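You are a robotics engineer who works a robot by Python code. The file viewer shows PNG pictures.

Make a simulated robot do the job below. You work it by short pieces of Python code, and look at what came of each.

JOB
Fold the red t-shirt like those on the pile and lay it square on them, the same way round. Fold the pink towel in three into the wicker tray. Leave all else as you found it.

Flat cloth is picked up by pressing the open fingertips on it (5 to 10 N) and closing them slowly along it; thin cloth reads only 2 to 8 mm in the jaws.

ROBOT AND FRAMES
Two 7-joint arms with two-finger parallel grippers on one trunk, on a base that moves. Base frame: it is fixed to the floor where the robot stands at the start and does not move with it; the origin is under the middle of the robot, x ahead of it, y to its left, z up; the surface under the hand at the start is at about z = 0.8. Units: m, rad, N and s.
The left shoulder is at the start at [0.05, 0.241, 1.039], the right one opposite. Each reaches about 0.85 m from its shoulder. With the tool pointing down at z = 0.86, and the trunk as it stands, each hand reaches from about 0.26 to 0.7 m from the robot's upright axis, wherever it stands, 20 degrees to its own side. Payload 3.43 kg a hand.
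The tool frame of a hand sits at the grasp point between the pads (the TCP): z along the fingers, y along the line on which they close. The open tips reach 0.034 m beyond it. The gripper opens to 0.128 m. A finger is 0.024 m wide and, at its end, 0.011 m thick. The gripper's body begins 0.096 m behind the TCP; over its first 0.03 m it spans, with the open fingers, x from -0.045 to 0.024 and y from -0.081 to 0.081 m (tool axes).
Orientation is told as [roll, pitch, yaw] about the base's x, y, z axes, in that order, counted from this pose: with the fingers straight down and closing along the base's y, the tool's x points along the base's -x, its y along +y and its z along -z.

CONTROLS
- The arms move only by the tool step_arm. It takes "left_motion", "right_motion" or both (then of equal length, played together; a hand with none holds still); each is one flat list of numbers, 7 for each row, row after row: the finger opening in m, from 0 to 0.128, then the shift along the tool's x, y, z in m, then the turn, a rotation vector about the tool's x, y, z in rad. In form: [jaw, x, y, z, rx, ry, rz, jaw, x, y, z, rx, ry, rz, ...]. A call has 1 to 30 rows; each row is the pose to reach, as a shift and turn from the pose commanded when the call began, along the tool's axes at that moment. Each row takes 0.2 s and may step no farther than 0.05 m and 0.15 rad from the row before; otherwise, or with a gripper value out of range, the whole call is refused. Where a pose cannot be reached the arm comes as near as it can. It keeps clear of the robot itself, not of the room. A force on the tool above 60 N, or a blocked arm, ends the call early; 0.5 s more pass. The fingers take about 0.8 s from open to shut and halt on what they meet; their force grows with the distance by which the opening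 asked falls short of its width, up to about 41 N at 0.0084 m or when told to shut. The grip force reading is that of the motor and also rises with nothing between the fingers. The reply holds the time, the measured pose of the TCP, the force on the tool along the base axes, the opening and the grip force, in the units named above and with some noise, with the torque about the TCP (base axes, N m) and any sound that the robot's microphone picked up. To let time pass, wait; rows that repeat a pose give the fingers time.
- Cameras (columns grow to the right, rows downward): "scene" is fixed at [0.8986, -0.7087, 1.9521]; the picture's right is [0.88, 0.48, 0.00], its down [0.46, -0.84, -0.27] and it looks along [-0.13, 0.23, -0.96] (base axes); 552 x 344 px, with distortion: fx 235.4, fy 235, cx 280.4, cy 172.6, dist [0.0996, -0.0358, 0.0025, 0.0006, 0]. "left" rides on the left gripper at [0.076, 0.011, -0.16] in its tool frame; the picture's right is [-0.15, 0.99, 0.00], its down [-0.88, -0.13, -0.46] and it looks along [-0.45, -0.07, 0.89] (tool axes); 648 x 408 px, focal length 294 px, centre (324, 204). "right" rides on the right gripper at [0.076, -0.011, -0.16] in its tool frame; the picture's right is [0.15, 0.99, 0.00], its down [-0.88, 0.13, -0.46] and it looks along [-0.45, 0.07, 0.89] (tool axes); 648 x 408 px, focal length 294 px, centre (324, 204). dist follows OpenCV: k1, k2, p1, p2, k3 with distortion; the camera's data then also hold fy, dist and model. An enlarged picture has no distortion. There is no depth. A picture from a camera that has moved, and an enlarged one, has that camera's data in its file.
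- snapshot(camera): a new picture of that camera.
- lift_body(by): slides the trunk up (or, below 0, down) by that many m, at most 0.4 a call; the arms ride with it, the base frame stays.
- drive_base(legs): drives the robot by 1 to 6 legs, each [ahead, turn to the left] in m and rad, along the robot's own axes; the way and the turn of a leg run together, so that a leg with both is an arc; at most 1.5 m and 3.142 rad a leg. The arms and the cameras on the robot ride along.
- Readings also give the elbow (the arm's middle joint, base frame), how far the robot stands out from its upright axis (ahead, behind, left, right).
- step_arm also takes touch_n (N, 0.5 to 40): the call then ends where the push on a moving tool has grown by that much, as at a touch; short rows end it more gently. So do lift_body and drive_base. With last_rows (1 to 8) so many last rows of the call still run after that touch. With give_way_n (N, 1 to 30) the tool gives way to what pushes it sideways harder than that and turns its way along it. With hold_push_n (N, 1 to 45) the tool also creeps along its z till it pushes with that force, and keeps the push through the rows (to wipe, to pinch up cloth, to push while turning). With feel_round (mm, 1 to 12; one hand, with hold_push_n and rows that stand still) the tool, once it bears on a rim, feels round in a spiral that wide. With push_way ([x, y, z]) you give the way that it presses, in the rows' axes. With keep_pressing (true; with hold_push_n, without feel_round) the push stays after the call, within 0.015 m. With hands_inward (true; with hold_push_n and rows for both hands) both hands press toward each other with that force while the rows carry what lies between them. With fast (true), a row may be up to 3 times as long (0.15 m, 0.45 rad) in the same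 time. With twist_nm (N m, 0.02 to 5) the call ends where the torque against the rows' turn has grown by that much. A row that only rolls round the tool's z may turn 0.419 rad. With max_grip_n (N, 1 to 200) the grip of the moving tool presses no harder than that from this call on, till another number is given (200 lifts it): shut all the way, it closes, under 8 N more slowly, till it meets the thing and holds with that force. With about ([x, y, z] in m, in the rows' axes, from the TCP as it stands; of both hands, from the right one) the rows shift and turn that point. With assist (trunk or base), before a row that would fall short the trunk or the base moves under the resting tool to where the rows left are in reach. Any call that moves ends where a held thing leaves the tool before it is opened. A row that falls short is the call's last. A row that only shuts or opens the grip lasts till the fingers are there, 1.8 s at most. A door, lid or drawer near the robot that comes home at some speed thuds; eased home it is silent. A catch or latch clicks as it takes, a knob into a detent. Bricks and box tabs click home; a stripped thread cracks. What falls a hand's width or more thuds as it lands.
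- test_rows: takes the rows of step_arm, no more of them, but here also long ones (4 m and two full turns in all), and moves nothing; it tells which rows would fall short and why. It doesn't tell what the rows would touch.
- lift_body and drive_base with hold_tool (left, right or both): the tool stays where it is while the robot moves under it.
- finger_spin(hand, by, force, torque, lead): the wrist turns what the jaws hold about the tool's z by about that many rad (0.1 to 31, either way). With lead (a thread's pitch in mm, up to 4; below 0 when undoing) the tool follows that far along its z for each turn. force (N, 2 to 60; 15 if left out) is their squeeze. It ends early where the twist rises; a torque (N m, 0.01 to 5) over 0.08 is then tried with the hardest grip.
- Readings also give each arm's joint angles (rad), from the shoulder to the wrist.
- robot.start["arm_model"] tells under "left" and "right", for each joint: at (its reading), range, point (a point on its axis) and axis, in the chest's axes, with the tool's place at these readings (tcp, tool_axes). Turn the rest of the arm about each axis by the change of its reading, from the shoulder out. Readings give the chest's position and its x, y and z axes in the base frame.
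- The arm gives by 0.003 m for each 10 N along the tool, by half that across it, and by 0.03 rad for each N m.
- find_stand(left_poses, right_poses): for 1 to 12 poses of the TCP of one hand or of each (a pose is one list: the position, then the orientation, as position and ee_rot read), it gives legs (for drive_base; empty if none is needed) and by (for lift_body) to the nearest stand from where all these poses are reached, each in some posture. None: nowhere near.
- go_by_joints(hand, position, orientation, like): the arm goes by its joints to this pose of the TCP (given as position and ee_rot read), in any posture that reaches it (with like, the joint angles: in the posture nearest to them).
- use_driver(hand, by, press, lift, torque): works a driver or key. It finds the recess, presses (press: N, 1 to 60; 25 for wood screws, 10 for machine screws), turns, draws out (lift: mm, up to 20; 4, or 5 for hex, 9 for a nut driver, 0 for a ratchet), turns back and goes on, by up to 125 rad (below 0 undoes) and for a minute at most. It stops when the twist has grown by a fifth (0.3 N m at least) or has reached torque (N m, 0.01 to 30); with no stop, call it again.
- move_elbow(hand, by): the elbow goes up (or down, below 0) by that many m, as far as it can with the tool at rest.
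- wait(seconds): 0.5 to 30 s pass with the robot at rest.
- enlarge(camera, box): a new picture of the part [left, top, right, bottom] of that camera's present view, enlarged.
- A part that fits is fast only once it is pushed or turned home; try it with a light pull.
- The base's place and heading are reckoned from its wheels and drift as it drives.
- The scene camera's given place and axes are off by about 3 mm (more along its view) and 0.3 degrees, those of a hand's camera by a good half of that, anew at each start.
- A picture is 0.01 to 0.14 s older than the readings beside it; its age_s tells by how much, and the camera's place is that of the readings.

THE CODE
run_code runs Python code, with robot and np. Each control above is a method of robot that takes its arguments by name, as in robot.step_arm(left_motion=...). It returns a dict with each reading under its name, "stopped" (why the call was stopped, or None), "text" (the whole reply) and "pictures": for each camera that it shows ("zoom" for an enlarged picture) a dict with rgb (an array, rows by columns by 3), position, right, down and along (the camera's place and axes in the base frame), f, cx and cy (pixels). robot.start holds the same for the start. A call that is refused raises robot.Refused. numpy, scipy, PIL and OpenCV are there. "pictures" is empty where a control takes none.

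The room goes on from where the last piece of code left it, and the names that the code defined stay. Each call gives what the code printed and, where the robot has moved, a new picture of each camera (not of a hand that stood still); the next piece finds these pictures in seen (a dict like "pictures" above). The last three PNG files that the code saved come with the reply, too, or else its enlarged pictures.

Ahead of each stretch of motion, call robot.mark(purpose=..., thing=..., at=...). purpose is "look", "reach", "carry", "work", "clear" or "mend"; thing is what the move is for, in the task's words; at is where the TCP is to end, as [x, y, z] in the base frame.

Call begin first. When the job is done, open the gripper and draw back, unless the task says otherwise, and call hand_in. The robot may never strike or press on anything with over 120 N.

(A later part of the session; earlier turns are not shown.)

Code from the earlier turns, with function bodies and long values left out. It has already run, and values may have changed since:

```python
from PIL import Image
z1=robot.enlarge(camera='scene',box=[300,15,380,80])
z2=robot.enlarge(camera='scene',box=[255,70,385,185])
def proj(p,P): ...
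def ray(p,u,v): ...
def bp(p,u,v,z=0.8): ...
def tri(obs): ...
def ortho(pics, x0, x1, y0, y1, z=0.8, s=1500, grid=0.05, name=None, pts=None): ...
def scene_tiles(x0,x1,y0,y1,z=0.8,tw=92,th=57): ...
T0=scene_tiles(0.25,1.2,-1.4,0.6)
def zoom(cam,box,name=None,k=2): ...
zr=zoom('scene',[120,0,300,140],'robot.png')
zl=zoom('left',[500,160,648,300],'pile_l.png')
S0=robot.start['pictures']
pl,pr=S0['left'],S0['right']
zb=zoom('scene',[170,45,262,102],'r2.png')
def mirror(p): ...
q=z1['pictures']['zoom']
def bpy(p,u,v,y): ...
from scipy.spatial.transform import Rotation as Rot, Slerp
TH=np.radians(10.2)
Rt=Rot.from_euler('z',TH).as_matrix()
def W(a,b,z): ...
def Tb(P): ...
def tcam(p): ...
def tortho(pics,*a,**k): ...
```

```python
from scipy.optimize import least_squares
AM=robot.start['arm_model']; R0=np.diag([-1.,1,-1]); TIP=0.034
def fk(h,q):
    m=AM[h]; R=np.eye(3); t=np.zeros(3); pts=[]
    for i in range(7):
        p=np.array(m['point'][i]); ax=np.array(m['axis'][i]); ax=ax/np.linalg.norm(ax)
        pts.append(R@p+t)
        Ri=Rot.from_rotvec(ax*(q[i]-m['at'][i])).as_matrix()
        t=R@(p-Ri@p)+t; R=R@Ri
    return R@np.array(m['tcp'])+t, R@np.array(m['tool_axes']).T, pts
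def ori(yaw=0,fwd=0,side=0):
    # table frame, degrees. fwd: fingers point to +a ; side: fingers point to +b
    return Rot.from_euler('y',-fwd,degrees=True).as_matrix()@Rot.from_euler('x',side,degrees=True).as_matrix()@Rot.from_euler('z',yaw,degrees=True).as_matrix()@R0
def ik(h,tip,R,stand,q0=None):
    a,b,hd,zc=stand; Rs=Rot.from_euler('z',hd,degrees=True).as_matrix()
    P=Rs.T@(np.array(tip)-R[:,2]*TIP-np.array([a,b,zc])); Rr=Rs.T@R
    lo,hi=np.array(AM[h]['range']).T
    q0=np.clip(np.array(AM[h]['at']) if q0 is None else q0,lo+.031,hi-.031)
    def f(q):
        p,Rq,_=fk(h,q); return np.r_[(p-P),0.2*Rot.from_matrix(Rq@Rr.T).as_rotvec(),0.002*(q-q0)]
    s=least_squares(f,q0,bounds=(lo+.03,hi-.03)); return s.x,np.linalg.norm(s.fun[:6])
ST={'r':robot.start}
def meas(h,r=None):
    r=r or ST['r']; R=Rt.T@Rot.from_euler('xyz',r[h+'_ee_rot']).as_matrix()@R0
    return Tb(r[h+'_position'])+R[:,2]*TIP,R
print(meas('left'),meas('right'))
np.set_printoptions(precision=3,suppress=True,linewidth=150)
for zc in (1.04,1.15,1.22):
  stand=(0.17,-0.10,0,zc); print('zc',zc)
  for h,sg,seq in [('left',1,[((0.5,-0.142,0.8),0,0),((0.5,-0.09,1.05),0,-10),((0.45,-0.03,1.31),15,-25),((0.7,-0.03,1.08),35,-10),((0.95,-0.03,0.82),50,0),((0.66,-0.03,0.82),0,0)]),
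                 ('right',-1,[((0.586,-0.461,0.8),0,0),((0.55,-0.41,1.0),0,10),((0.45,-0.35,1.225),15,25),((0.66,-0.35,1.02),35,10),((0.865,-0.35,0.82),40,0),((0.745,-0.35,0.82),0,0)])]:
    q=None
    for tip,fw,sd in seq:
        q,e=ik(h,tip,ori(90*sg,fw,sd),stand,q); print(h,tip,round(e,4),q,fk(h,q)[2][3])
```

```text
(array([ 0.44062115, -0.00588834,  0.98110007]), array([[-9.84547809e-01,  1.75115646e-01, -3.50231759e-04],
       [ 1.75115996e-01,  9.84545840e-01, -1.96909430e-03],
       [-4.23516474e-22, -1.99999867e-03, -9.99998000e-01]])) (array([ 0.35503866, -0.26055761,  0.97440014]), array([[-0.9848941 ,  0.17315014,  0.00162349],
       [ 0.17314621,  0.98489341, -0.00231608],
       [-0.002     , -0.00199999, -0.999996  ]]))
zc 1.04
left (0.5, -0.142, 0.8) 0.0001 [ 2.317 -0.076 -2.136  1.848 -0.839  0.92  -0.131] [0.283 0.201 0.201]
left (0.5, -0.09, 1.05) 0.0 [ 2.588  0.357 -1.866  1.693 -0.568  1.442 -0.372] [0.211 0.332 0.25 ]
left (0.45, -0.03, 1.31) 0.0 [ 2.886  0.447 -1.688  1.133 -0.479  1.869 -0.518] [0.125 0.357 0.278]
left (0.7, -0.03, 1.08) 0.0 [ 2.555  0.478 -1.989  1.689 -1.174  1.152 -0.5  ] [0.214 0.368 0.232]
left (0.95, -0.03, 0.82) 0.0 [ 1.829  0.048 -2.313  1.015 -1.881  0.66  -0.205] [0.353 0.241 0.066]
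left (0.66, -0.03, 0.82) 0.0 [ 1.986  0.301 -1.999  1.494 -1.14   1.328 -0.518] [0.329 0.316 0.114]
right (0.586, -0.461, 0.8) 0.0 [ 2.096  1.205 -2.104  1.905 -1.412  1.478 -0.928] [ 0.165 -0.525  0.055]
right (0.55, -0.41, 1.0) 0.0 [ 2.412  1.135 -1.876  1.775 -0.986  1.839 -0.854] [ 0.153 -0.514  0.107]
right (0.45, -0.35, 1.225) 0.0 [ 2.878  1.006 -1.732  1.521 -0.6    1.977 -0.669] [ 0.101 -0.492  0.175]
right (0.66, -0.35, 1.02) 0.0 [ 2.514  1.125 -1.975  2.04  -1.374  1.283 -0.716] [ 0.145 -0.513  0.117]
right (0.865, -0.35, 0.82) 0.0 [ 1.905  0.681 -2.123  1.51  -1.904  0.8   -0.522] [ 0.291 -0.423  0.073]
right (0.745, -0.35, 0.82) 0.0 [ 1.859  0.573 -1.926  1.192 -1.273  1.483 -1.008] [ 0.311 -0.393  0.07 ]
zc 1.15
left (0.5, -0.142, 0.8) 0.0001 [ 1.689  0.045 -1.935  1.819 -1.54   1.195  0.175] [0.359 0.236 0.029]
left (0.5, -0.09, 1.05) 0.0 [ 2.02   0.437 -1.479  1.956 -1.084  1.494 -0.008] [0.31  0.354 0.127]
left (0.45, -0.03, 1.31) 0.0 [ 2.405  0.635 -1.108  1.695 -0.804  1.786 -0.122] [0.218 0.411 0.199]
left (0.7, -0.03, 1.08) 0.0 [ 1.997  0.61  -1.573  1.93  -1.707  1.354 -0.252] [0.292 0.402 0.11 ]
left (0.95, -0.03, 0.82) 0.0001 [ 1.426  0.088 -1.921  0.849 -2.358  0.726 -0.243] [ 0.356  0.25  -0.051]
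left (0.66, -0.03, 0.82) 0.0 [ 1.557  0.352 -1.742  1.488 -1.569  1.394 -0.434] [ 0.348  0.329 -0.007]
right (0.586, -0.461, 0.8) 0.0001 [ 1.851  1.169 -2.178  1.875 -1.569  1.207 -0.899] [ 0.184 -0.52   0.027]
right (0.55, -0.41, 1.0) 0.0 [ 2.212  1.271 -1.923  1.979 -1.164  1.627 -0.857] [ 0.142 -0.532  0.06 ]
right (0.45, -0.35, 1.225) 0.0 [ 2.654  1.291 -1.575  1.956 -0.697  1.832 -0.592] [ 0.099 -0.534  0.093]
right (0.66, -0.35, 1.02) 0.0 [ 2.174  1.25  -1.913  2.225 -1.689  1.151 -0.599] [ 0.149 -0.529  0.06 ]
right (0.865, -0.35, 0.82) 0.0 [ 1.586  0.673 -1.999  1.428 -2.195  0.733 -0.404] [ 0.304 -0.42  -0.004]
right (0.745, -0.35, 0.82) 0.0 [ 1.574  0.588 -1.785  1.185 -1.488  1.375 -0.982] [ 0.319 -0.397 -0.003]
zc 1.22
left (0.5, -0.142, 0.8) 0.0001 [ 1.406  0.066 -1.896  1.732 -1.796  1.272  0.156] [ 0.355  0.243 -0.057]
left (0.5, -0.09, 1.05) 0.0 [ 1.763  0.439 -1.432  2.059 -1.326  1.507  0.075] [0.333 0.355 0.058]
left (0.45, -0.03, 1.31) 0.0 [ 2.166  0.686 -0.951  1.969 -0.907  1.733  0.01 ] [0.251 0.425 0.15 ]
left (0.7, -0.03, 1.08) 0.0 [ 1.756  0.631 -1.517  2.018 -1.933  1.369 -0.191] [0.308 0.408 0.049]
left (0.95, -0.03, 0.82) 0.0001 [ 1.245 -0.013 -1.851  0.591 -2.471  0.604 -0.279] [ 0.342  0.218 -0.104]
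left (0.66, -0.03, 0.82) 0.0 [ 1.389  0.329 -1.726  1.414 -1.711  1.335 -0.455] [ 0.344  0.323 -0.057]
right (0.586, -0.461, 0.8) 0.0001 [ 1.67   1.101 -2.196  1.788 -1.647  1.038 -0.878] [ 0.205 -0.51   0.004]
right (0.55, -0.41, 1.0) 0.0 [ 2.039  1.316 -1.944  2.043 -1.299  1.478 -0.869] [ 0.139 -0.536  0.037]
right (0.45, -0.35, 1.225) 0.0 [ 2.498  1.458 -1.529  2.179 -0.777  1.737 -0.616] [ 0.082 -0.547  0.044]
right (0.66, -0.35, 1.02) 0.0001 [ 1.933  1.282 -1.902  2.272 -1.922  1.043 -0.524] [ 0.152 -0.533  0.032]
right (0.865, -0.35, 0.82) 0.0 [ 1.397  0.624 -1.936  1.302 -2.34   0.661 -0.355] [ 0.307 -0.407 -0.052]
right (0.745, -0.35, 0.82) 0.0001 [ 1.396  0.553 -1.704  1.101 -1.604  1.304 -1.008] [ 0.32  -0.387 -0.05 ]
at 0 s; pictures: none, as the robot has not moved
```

```python
CMD={}   # commanded TCP pose (table frame) and jaw
def sync(h,jaw=None):
    t,R=meas(h); CMD[h]=[t,R,CMD[h][2] if (jaw is None and h in CMD) else (jaw if jaw is not None else ST['r'][h+'_opening'])]
def rep(r):
    ST['r']=r
    print('t',r['time'],'stopped:',r['stopped'])
    for h in('left','right'):
        t,R=meas(h,r); print(' ',h,'tip',np.round(t,4),'z',R[:,2],'F',Tb(r[h+'_wrist_force']).round(1),'jaw',r[h+'_opening'],'grip',r[h+'_grip_force'],'q',np.round(r[h+'_joint angles'],2))
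    print('  base',r['robot x, y, heading'],'chest z',r['chest position'][2])
from scipy.interpolate import PchipInterpolator
def plan(paths,v=0.2,w=0.6,ease=True,n=None):
    # paths: {hand:[(tip,R,jaw),...]} with equal counts; gives per-hand lists of (tip,R,jaw) per row
    K=len(next(iter(paths.values()))); full={h:[tuple(CMD[h])]+[(np.array(t,float),R,j) for t,R,j in p] for h,p in paths.items()}
    seg=[]
    for k in range(K):
        d=1e-3
        for h,p in full.items():
            d=max(d,np.linalg.norm((p[k+1][0]-p[k+1][1][:,2]*TIP)-(p[k][0]-p[k][1][:,2]*TIP))/v,Rot.from_matrix(p[k+1][1]@p[k][1].T).magnitude()/w)
        seg.append(d)
    T=np.r_[0,np.cumsum(seg)]; N=n or max(2,int(np.ceil(T[-1]/0.2))+(1 if ease else 0))
    while True:
        wts=np.ones(N)
        if ease and N>=5: wts[0]=wts[-1]=0.4; wts[1]=wts[-2]=0.8
        s=np.cumsum(wts)/wts.sum()*T[-1]; s[-1]=T[-1]; out={}; ok=True
        for h,p in full.items():
            P=PchipInterpolator(T,np.array([x[0] for x in p]))(s); Rs=Slerp(T,Rot.from_matrix([x[1] for x in p]))(np.clip(s,0,T[-1])).as_matrix(); J=np.interp(s,T,[x[2] for x in p])
            out[h]=list(zip(P,Rs,J)); seq=[p[0]]+out[h]
            for A,B in zip(seq,seq[1:]):
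                if np.linalg.norm((B[0]-B[1][:,2]*TIP)-(A[0]-A[1][:,2]*TIP))>0.049 or Rot.from_matrix(B[1]@A[1].T).magnitude()>0.143: ok=False
        if ok: return out
        N+=1
def rows(h,seq,frm=None):
    t0,Ra,_=frm or CMD[h]; p0=t0-Ra[:,2]*TIP; L=[]
    for t,R,j in seq:
        L+=[float(np.clip(j,0,0.128)),*(Ra.T@(t-R[:,2]*TIP-p0)),*Rot.from_matrix(Ra.T@R).as_rotvec()]
    return [float(x) for x in L]
def test(paths):
    kw={h+'_motion':rows(h,[(np.array(t,float),R,j) for t,R,j in p]) for h,p in paths.items()}
    r=robot.test_rows(**kw); print(r['text'])
def play(out,quiet=False,**kw):
    N=len(next(iter(out.values()))); nch=int(np.ceil(N/30)); idx=np.linspace(0,N,nch+1).astype(int)
    for i,j in zip(idx,idx[1:]):
        r=robot.step_arm(**{h+'_motion':rows(h,s[i:j]) for h,s in out.items()},**kw); ST['r']=r
        for h,s in out.items(): CMD[h]=list(s[j-1])
        bad=[h for h in out if np.linalg.norm(meas(h)[0]-CMD[h][0])>0.008]
        if r['stopped'] or bad:
            if not quiet: print(r['text'][:700] if (bad and not r['stopped']) else '')
            for h in out: sync(h)
            break
    if not quiet: rep(r)
    return r
def go(paths,v=0.2,w=0.6,n=None,**kw): return play(plan(paths,v,w,n=n),**kw)
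def mark(purpose,thing,tip): robot.mark(purpose=purpose,thing=thing,at=[float(x) for x in W(tip[0],tip[1],tip[2]+TIP)])
mark('reach','red t-shirt',(0.5,-0.142,0.8))
r=robot.lift_body(by=0.11); rep(r)
r=robot.drive_base(legs=[[0.17,0.0]]); rep(r); print(r['text'])
for h in('left','right'): sync(h,0.128)
```

```text
t 1.9 stopped: None
  left tip [ 0.441 -0.006  1.091] z [-0.    -0.002 -1.   ] F [-0.4 -0.2  1.8] jaw 0.1281 grip 0.1 q [ 2.14  0.38 -1.66  1.52 -1.04  1.72 -1.98]
  right tip [ 0.355 -0.261  1.083] z [-0.    -0.002 -1.   ] F [ 0.4  0.  -1.3] jaw 0.1281 grip 0.0 q [ 2.28  0.76 -1.8   1.83 -1.01  1.71 -2.1 ]
  base [-0.0003, 0.0014, 0.001] chest z 1.1486
t 3.7 stopped: None
  left tip [ 0.609 -0.036  1.091] z [-0.    -0.002 -1.   ] F [ 0.4 -1.1  1.7] jaw 0.1281 grip 0.1 q [ 2.14  0.37 -1.66  1.52 -1.04  1.72 -1.98]
  right tip [ 0.523 -0.291  1.084] z [ 0.002 -0.002 -1.   ] F [-0.2  1.3  0.2] jaw 0.1281 grip 0.0 q [ 2.28  0.76 -1.8   1.83 -1.01  1.71 -2.1 ]
  base [0.1672, -0.0013, -0.004] chest z 1.1486
time: 3.7
left_position: [0.6056, 0.0722, 1.1249]
left_ee_rot: [-0.002, 0.0, 0.002]
left_wrist_force: [0.6, -1.0, 1.7]
left_moment: [0.22, 0.15, -0.03]
left_opening: 0.1281
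left_grip_force: 0.1
left_joint angles: [2.142, 0.374, -1.663, 1.515, -1.045, 1.717, -1.984]
left_elbow: [0.471, 0.336, 1.307]
right_position: [0.5664, -0.1938, 1.1181]
right_ee_rot: [-0.002, -0.002, 0.002]
right_wrist_force: [-0.4, 1.2, 0.2]
right_moment: [-0.25, -0.21, -0.11]
right_opening: 0.1281
right_grip_force: 0.0
right_joint angles: [2.285, 0.759, -1.798, 1.826, -1.011, 1.714, -2.098]
right_elbow: [0.403, -0.441, 1.301]
trunk travel left (down, up): [-0.32, 0.081]
robot x, y, heading: [0.1672, -0.0013, -0.004]
stands out: [0.48, 0.28, 0.4, 0.51]
chest position: [0.1709, -0.0, 1.1486]
chest axes: [[1.0, -0.0004, -0.0003], [0.0004, 1.0, 0.0], [0.0003, 0.0, 1.0]]
at 4 s; pictures: scene, right, left
```

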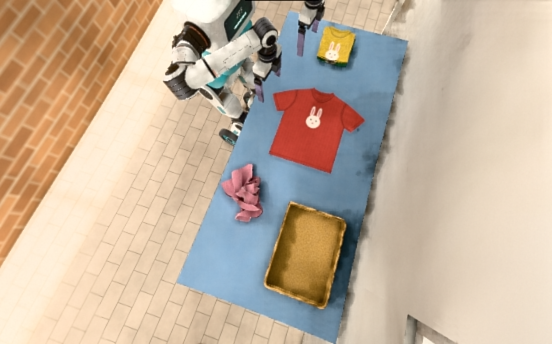

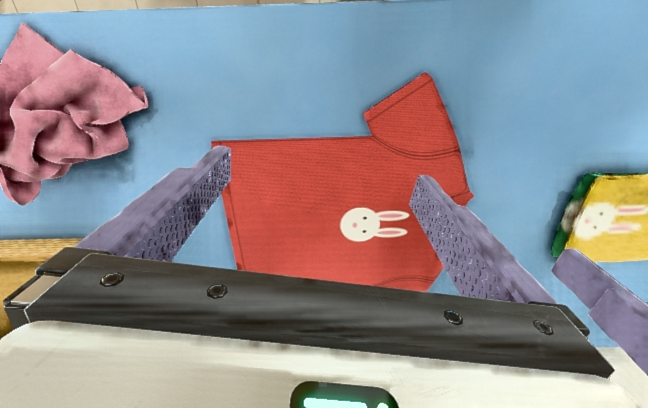

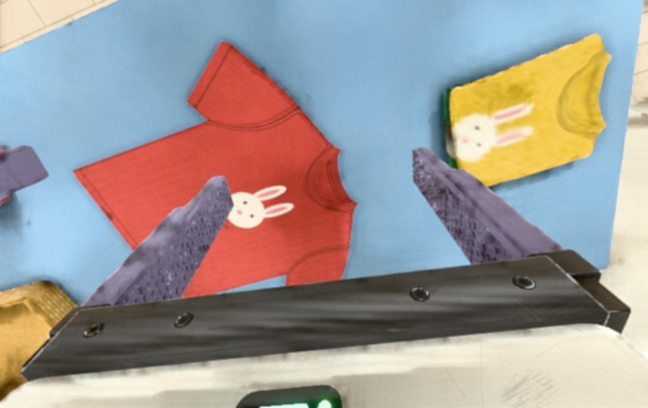

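```python
S1=dict(seen)
a=tortho(S1['left'],0.40,0.85,-0.55,0.45,z=0.803,s=1400,name='l.png')
b=tortho(S1['right'],0.40,0.85,-0.55,0.45,z=0.803,s=1400,name='r.png')
tortho(S1['right'],0.36,0.70,-0.9,-0.5,z=0.815,s=2500,name='tw.png')
L=lambda fw=0,sd=0,yw=90:ori(yw,fw,sd)
Rr=lambda fw=0,sd=0,yw=-90:ori(yw,fw,sd)
test({'left':[((0.5,-0.142,0.85),L(),0.04),((0.5,-0.142,0.80),L(),0.04),((0.5,-0.09,1.05),L(0,-5),0),((0.45,-0.03,1.31),L(10,-15),0),((0.7,-0.03,1.08),L(30,-5),0),((0.95,-0.03,0.82),L(50),0),((0.66,-0.03,0.82),L(),0)],
      'right':[((0.586,-0.461,0.85),Rr(),0.04),((0.586,-0.461,0.80),Rr(),0.04),((0.55,-0.41,1.0),Rr(0,5),0),((0.45,-0.35,1.225),Rr(10,15),0),((0.66,-0.35,1.02),Rr(30,5),0),((0.865,-0.35,0.82),Rr(40),0),((0.745,-0.35,0.82),Rr(),0)]})
```

```text
every row is in reach
at 4 s; pictures: scene, l.png, r.png, tw.png
```

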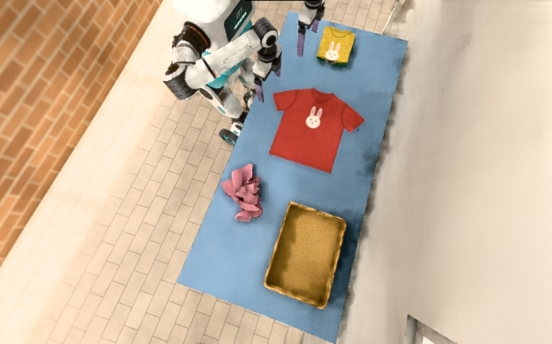

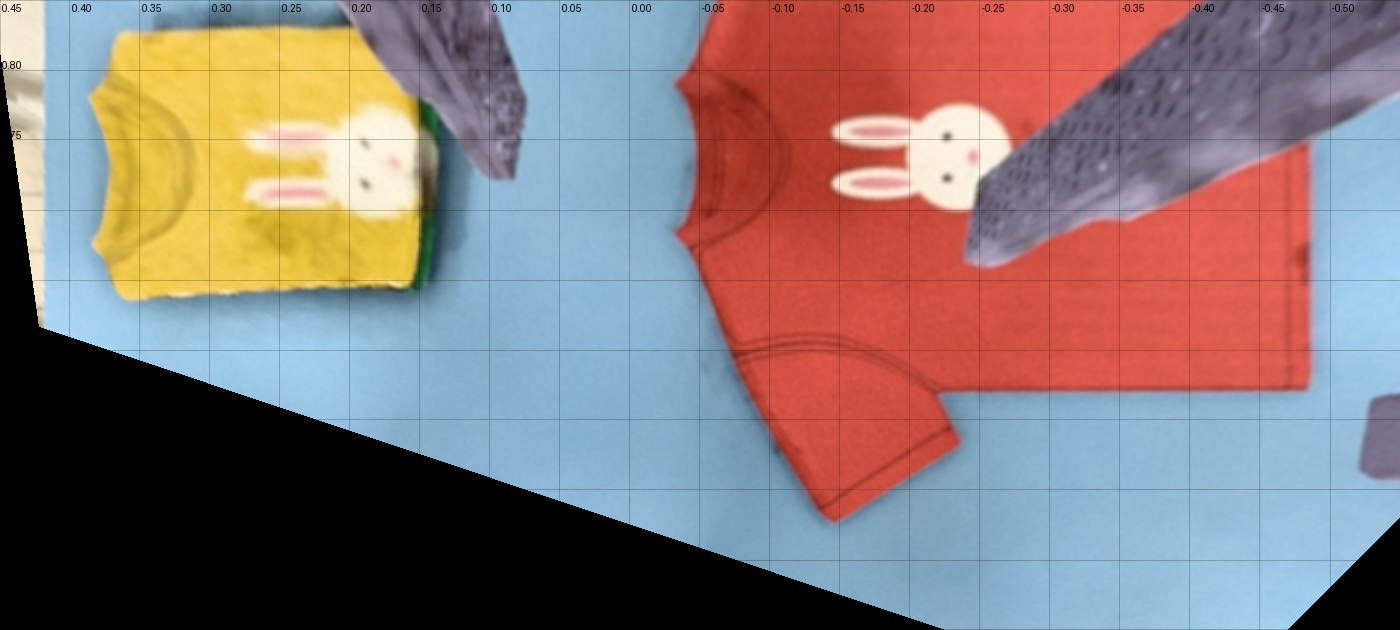

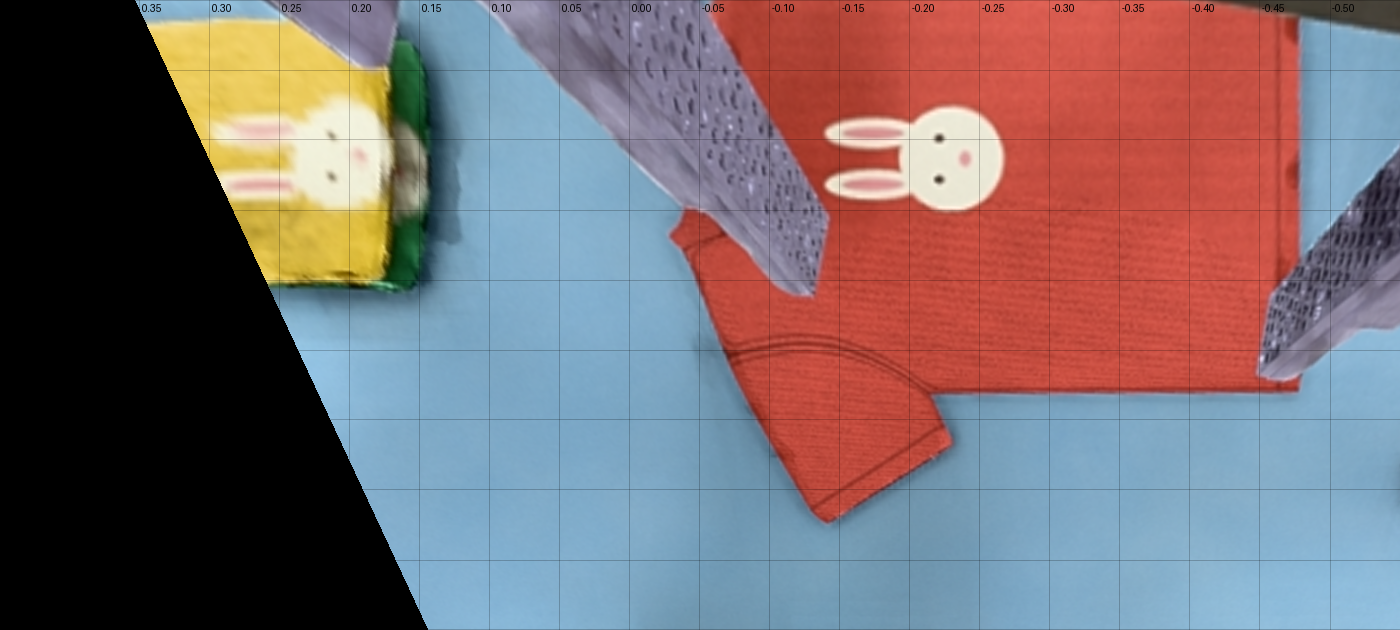

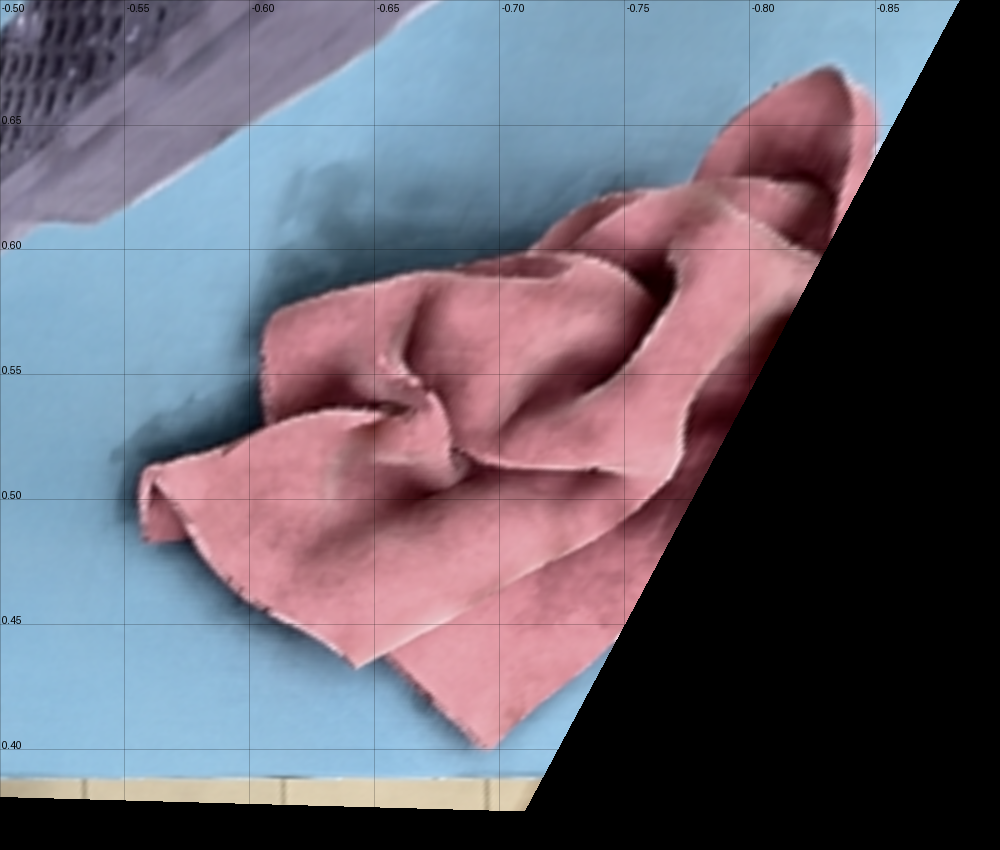

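```python
mark('reach','red t-shirt',(0.51,-0.149,0.80))
r=go({'left':[((0.525,-0.135,0.90),L(0,0,75),0.045),((0.510,-0.149,0.814),L(),0.036)],
      'right':[((0.59,-0.445,0.90),Rr(0,0,-75),0.045),((0.600,-0.466,0.814),Rr(),0.036)]},v=0.2,w=0.65)
```

```text
t 7.5 stopped: None
  left tip [ 0.511 -0.149  0.814] z [ 0.002 -0.004 -1.   ] F [-0.9 -1.   0.4] jaw 0.035 grip 0.0 q [ 1.99 -0.13 -2.18  1.7  -1.15  0.9   0.16]
  right tip [ 0.601 -0.466  0.814] z [ 0.005 -0.004 -1.   ] F [ 0.8  0.9 -0.8] jaw 0.035 grip 0.0 q [ 1.84  0.91 -2.18  1.52 -1.38  1.19 -1.22]
  base [0.1677, -0.0013, -0.004] chest z 1.1494
at 8 s; pictures: scene, right, left
```

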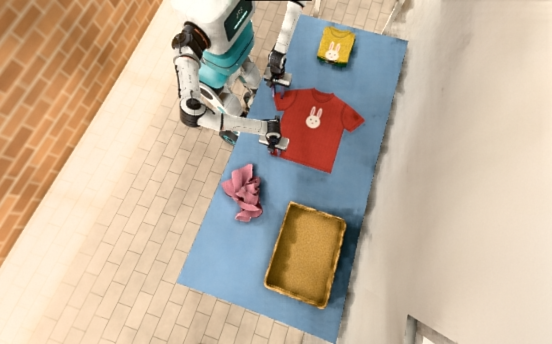

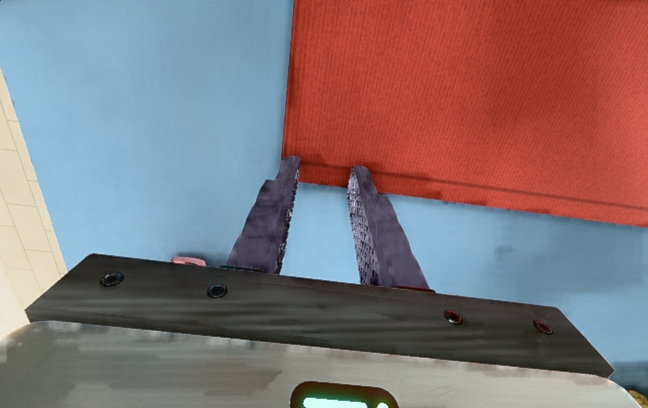

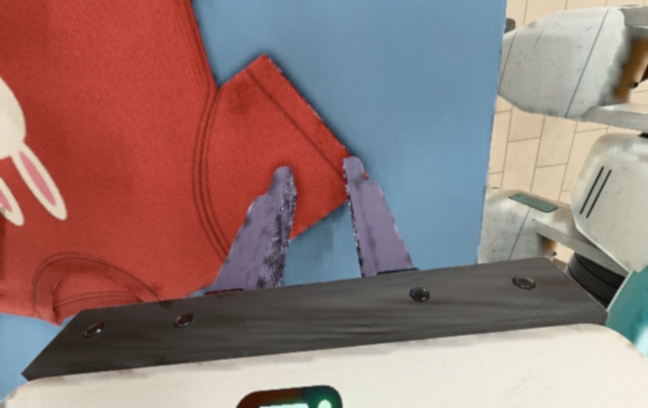

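```python
mark('work','red t-shirt',(0.51,-0.149,0.80))
def still(hs,jaws): return {h:[(CMD[h][0],CMD[h][1],j) for j in jaws] for h in hs}
both=('left','right')
out=still(both,[0.036]*6+list(np.linspace(0.036,0,9)[1:])+[0,0])
r=robot.step_arm(**{h+'_motion':rows(h,s) for h,s in out.items()},hold_push_n=7); rep(r); print(r['text'][:900])
for h in both: sync(h,0.0)
zoom('left',[240,110,420,230],'zl.png'); zoom('right',[240,110,420,230],'zr.png');
```

```text
t 12.8 stopped: None
  left tip [ 0.51  -0.149  0.803] z [ 0.003 -0.004 -1.   ] F [-0.8 -0.2  6. ] jaw 0.003 grip 40.6 q [ 1.96 -0.14 -2.2   1.69 -1.17  0.89  0.17]
  right tip [ 0.602 -0.466  0.802] z [ 0.  0. -1.] F [-1.3  0.2  9. ] jaw 0.0034 grip 41.3 q [ 1.8   0.9  -2.17  1.5  -1.38  1.17 -1.23]
  base [0.1677, -0.0013, -0.004] chest z 1.1494
time: 12.8
left_position: [0.5286, -0.0566, 0.8367]
left_ee_rot: [-0.003, 0.004, 1.751]
left_wrist_force: [-0.8, -0.3, 6.0]
left_mean force: [-0.89, -0.66, 4.97]
left_moment: [0.07, -0.15, 0.15]
left_opening: 0.003
left_grip_force: 40.6
left_joint angles: [1.965, -0.141, -2.203, 1.691, -1.169, 0.887, 0.169]
left_elbow: [0.507, 0.181, 1.255]
right_position: [0.6744, -0.3517, 0.8362]
right_ee_rot: [0.0, 0.0, -1.389]
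right_wrist_force: [-1.3, 0.0, 9.0]
right_mean force: [-0.19, -0.05, 5.52]
right_moment: [-0.1, -0.17, -0.07]
right_opening: 0.0034
right_grip_force: 41.3
right_joint angles: [1.801, 0.897, -2.171, 1.499, -1.384, 1.169, -1.232]
right_elbow: [0.424, -0.473, 1.185]
left joints allow a turn about the tool's z of: [3.142, -1.222]
right joints allow a turn about the tool's z of: [4.189, -1.745]
trunk travel left (down, up): [-0.32, 0.081]
robot x, y, heading: [0.1677, -0.0013, -0.00
at 13 s; pictures: scene, right, left, zl.png, zr.png
```

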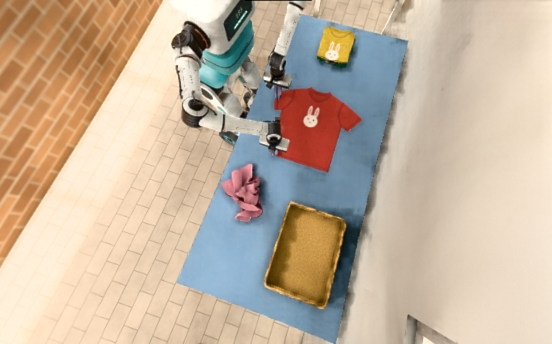

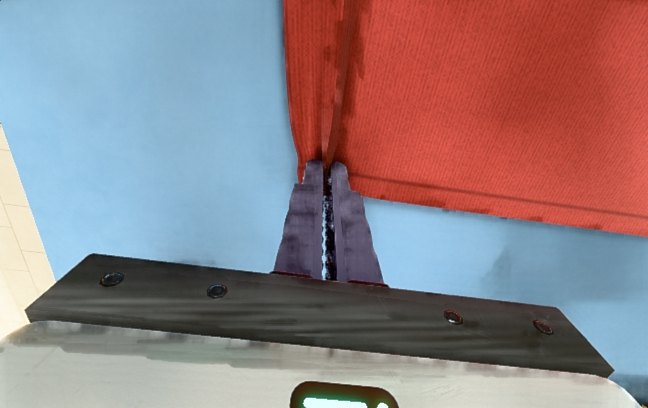

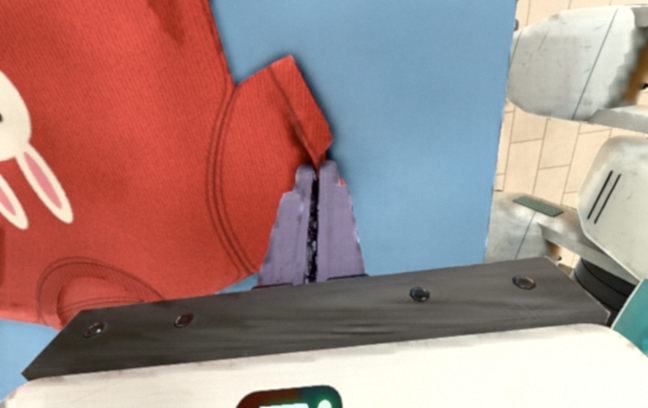

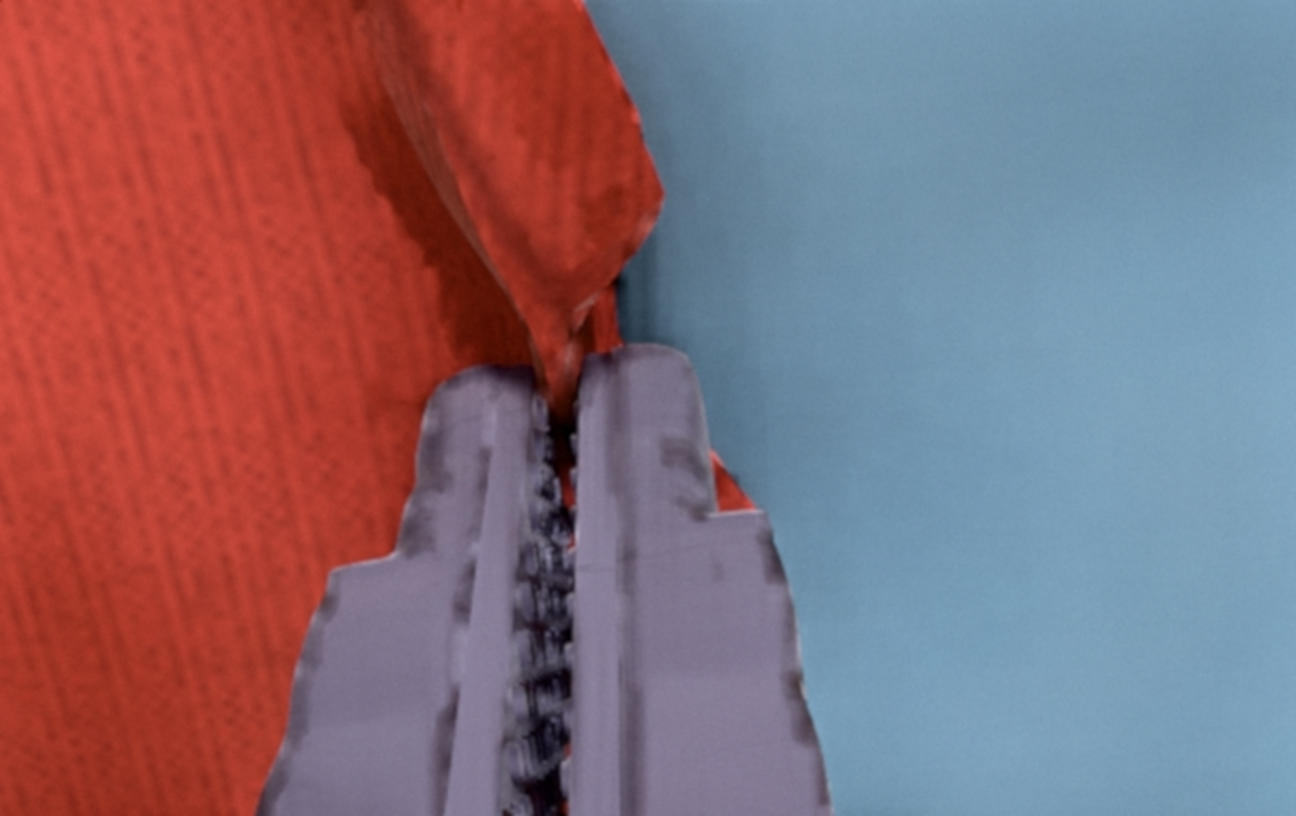

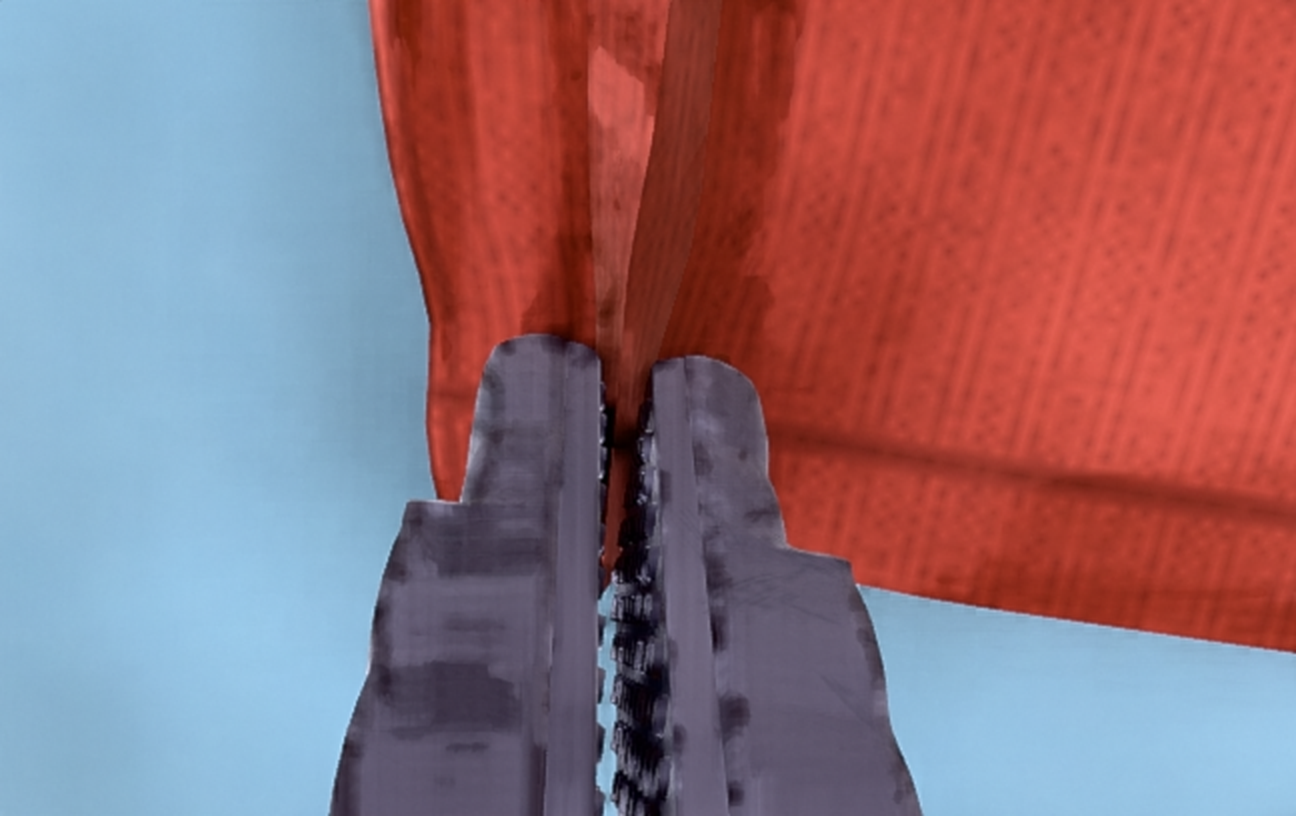

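```python
mark('work','red t-shirt',(0.45,-0.04,1.295))
r=go({'left':[((0.52,-0.145,0.92),L(0,0),0),((0.495,-0.10,1.10),L(4,-6),0),((0.445,-0.042,1.295),L(10,-14),0)],
      'right':[((0.58,-0.461,0.855),Rr(0,0),0),((0.52,-0.415,1.014),Rr(4,5),0),((0.445,-0.357,1.205),Rr(10,10),0)]},v=0.15)
zoom('scene',[215,20,375,160],'zs.png');
```

```text
t 17.1 stopped: None
  left tip [ 0.446 -0.043  1.293] z [ 0.161 -0.235 -0.959] F [ 0.3 -0.4  0. ] jaw 0.003 grip 41.3 q [ 2.74  0.43 -1.57  1.55 -0.6   1.74 -0.08]
  right tip [ 0.444 -0.357  1.201] z [ 0.171  0.176 -0.97 ] F [ 0.4  0.6 -2.9] jaw 0.0034 grip 41.2 q [ 2.64  1.1  -1.76  1.82 -0.83  1.91 -0.85]
  base [0.1677, -0.0013, -0.004] chest z 1.1485
at 18 s; pictures: scene, right, left, zs.png
```

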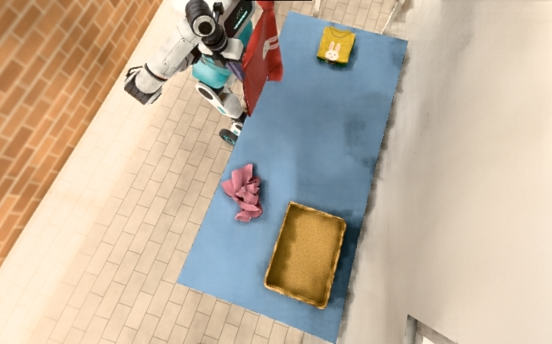

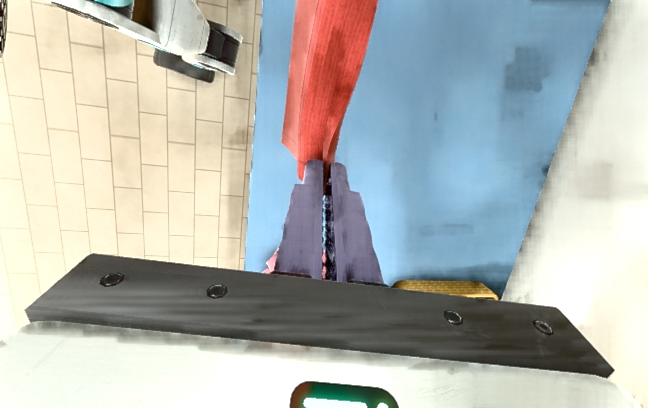

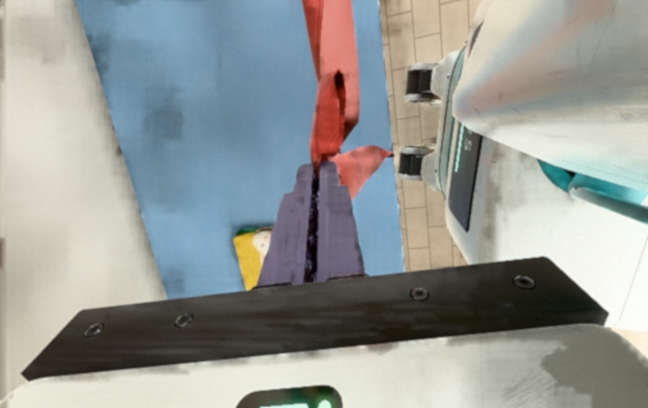

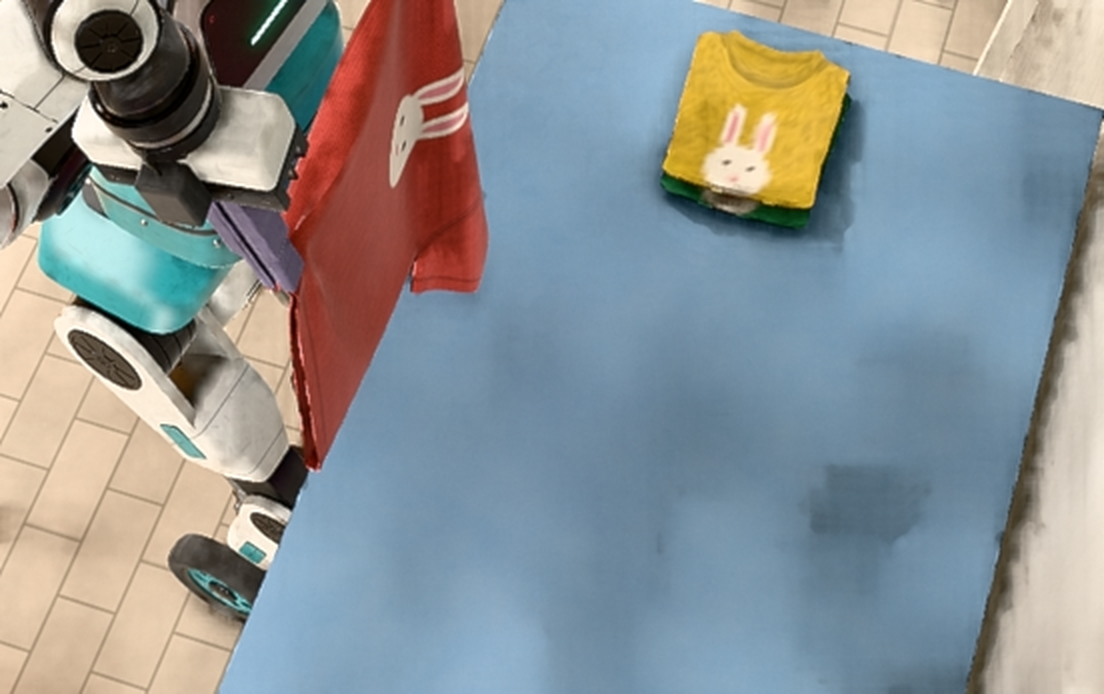

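```python
P={'left':[((0.50,-0.042,1.245),L(13,-11),0),((0.62,-0.042,1.145),L(19,-7),0),((0.78,-0.042,0.985),L(29,-3),0),((0.92,-0.042,0.83),L(42),0)],
   'right':[((0.495,-0.357,1.155),Rr(12,8),0),((0.605,-0.357,1.056),Rr(16,5),0),((0.745,-0.357,0.902),Rr(22,2),0),((0.832,-0.357,0.818),Rr(28),0)]}
test(P)
mark('work','red t-shirt',(0.92,-0.042,0.83))
r=go(P,v=0.2)
def look(a0,a1,b0,b1,z=0.805,s=1400,name='m.png',grid=0.05,pts=None):
    c=np.array([W(a,b,z) for a in(a0,a1) for b in(b0,b1)])
    sc=robot.snapshot(camera='scene')['pictures']['scene']; uv=proj(sc,c)
    u0,v0=np.maximum(uv.min(0)-1,0); u1,v1=np.minimum(uv.max(0)+1,[552,344]); tw,th=110,69; pics=[sc]
    for i in range(max(1,int(np.ceil((u1-u0-8)/(tw-8))))):
        for j in range(max(1,int(np.ceil((v1-v0-8)/(th-8))))):
            a=int(min(u0+i*(tw-8),552-tw)); b=int(min(v0+j*(th-8),344-th))
            pics.append(robot.enlarge(camera='scene',box=[a,b,a+tw,b+th])['pictures']['zoom'])
    tortho(pics,a0,a1,b0,b1,z=z,s=s,name=name,grid=grid,pts=pts); return pics
T1=look(0.37,1.05,-0.5,0.4)
```

```text
every row is in reach
t 22.9 stopped: None
  left tip [ 0.92  -0.043  0.826] z [ 0.664 -0.    -0.748] F [-0.9 -0.5  1.8] jaw 0.003 grip 41.1 q [ 1.64  0.13 -2.19  1.03 -2.    0.82 -0.12]
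  right tip [ 0.831 -0.358  0.813] z [ 0.471 -0.002 -0.882] F [-1.4  0.1 -0.1] jaw 0.0034 grip 41.0 q [ 1.63  0.45 -2.06  1.08 -1.56  0.75 -1.03]
  base [0.1677, -0.0013, -0.004] chest z 1.1479
at 24 s; pictures: scene, right, left, m.png
```

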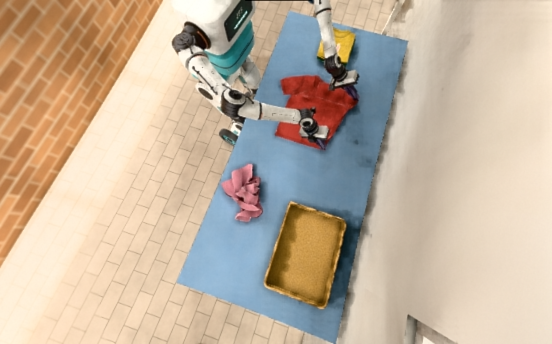

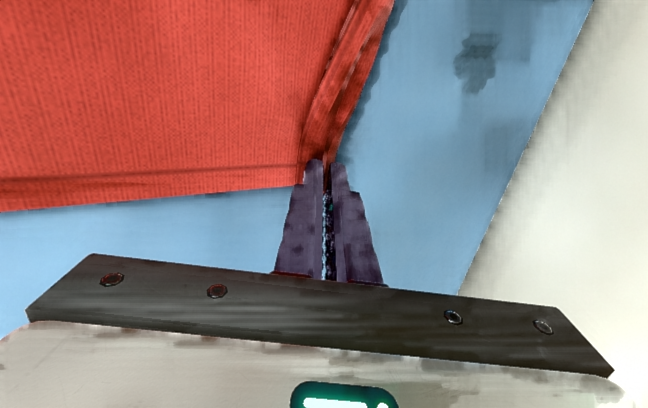

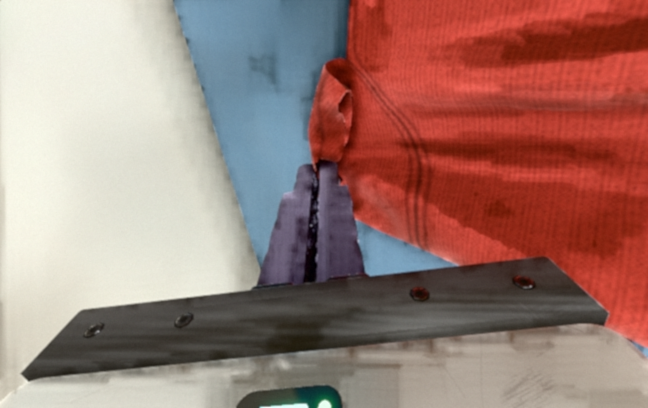

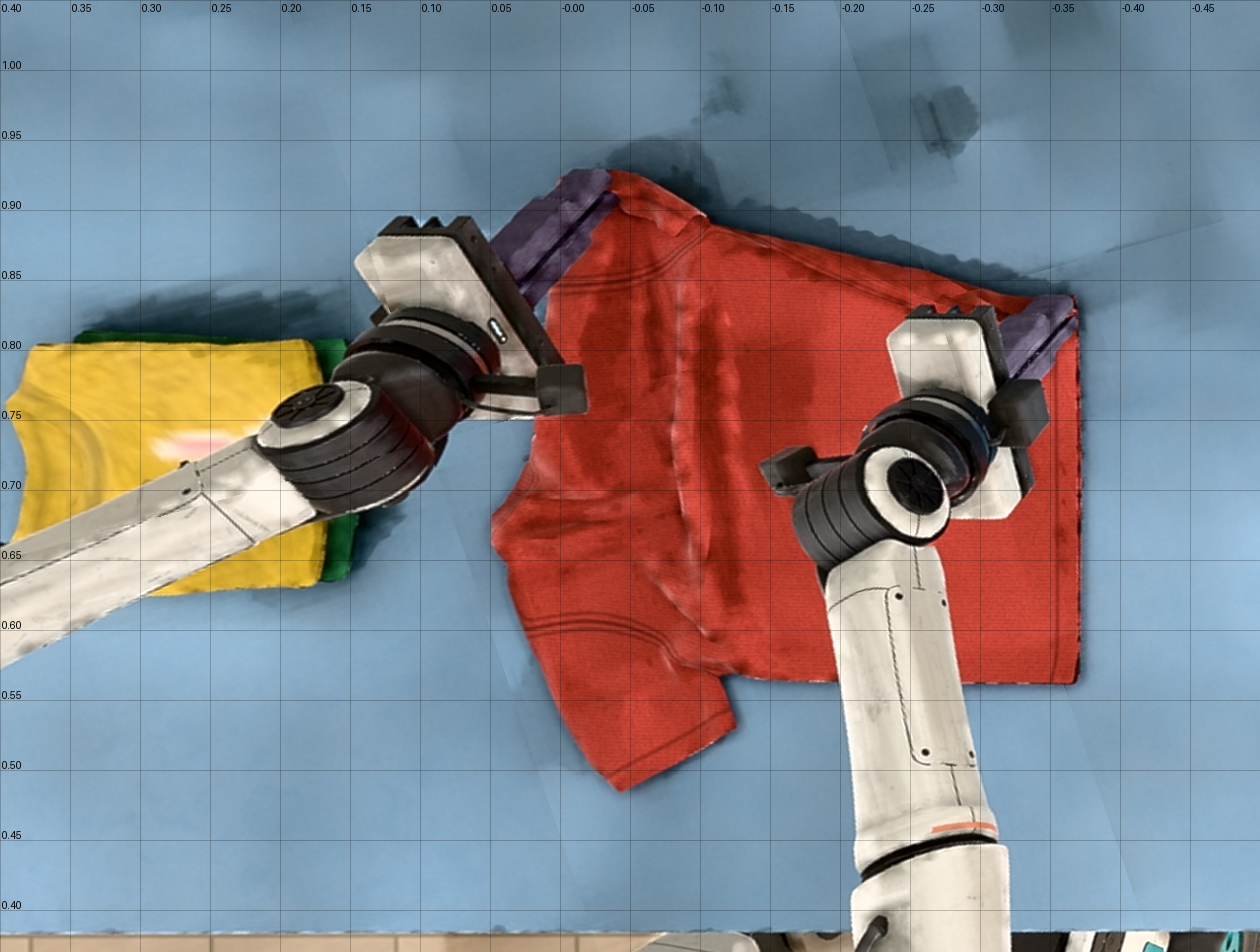

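```python
zoom('scene',[270,62,350,118],'zs.png');
zoom('left',[330,0,648,360],'zl.png');
tortho(seen['left'],0.55,1.0,-0.2,0.15,z=0.806,s=2500,name='l.png');
```

```text
at 24 s; pictures: zs.png, zl.png, l.png
```

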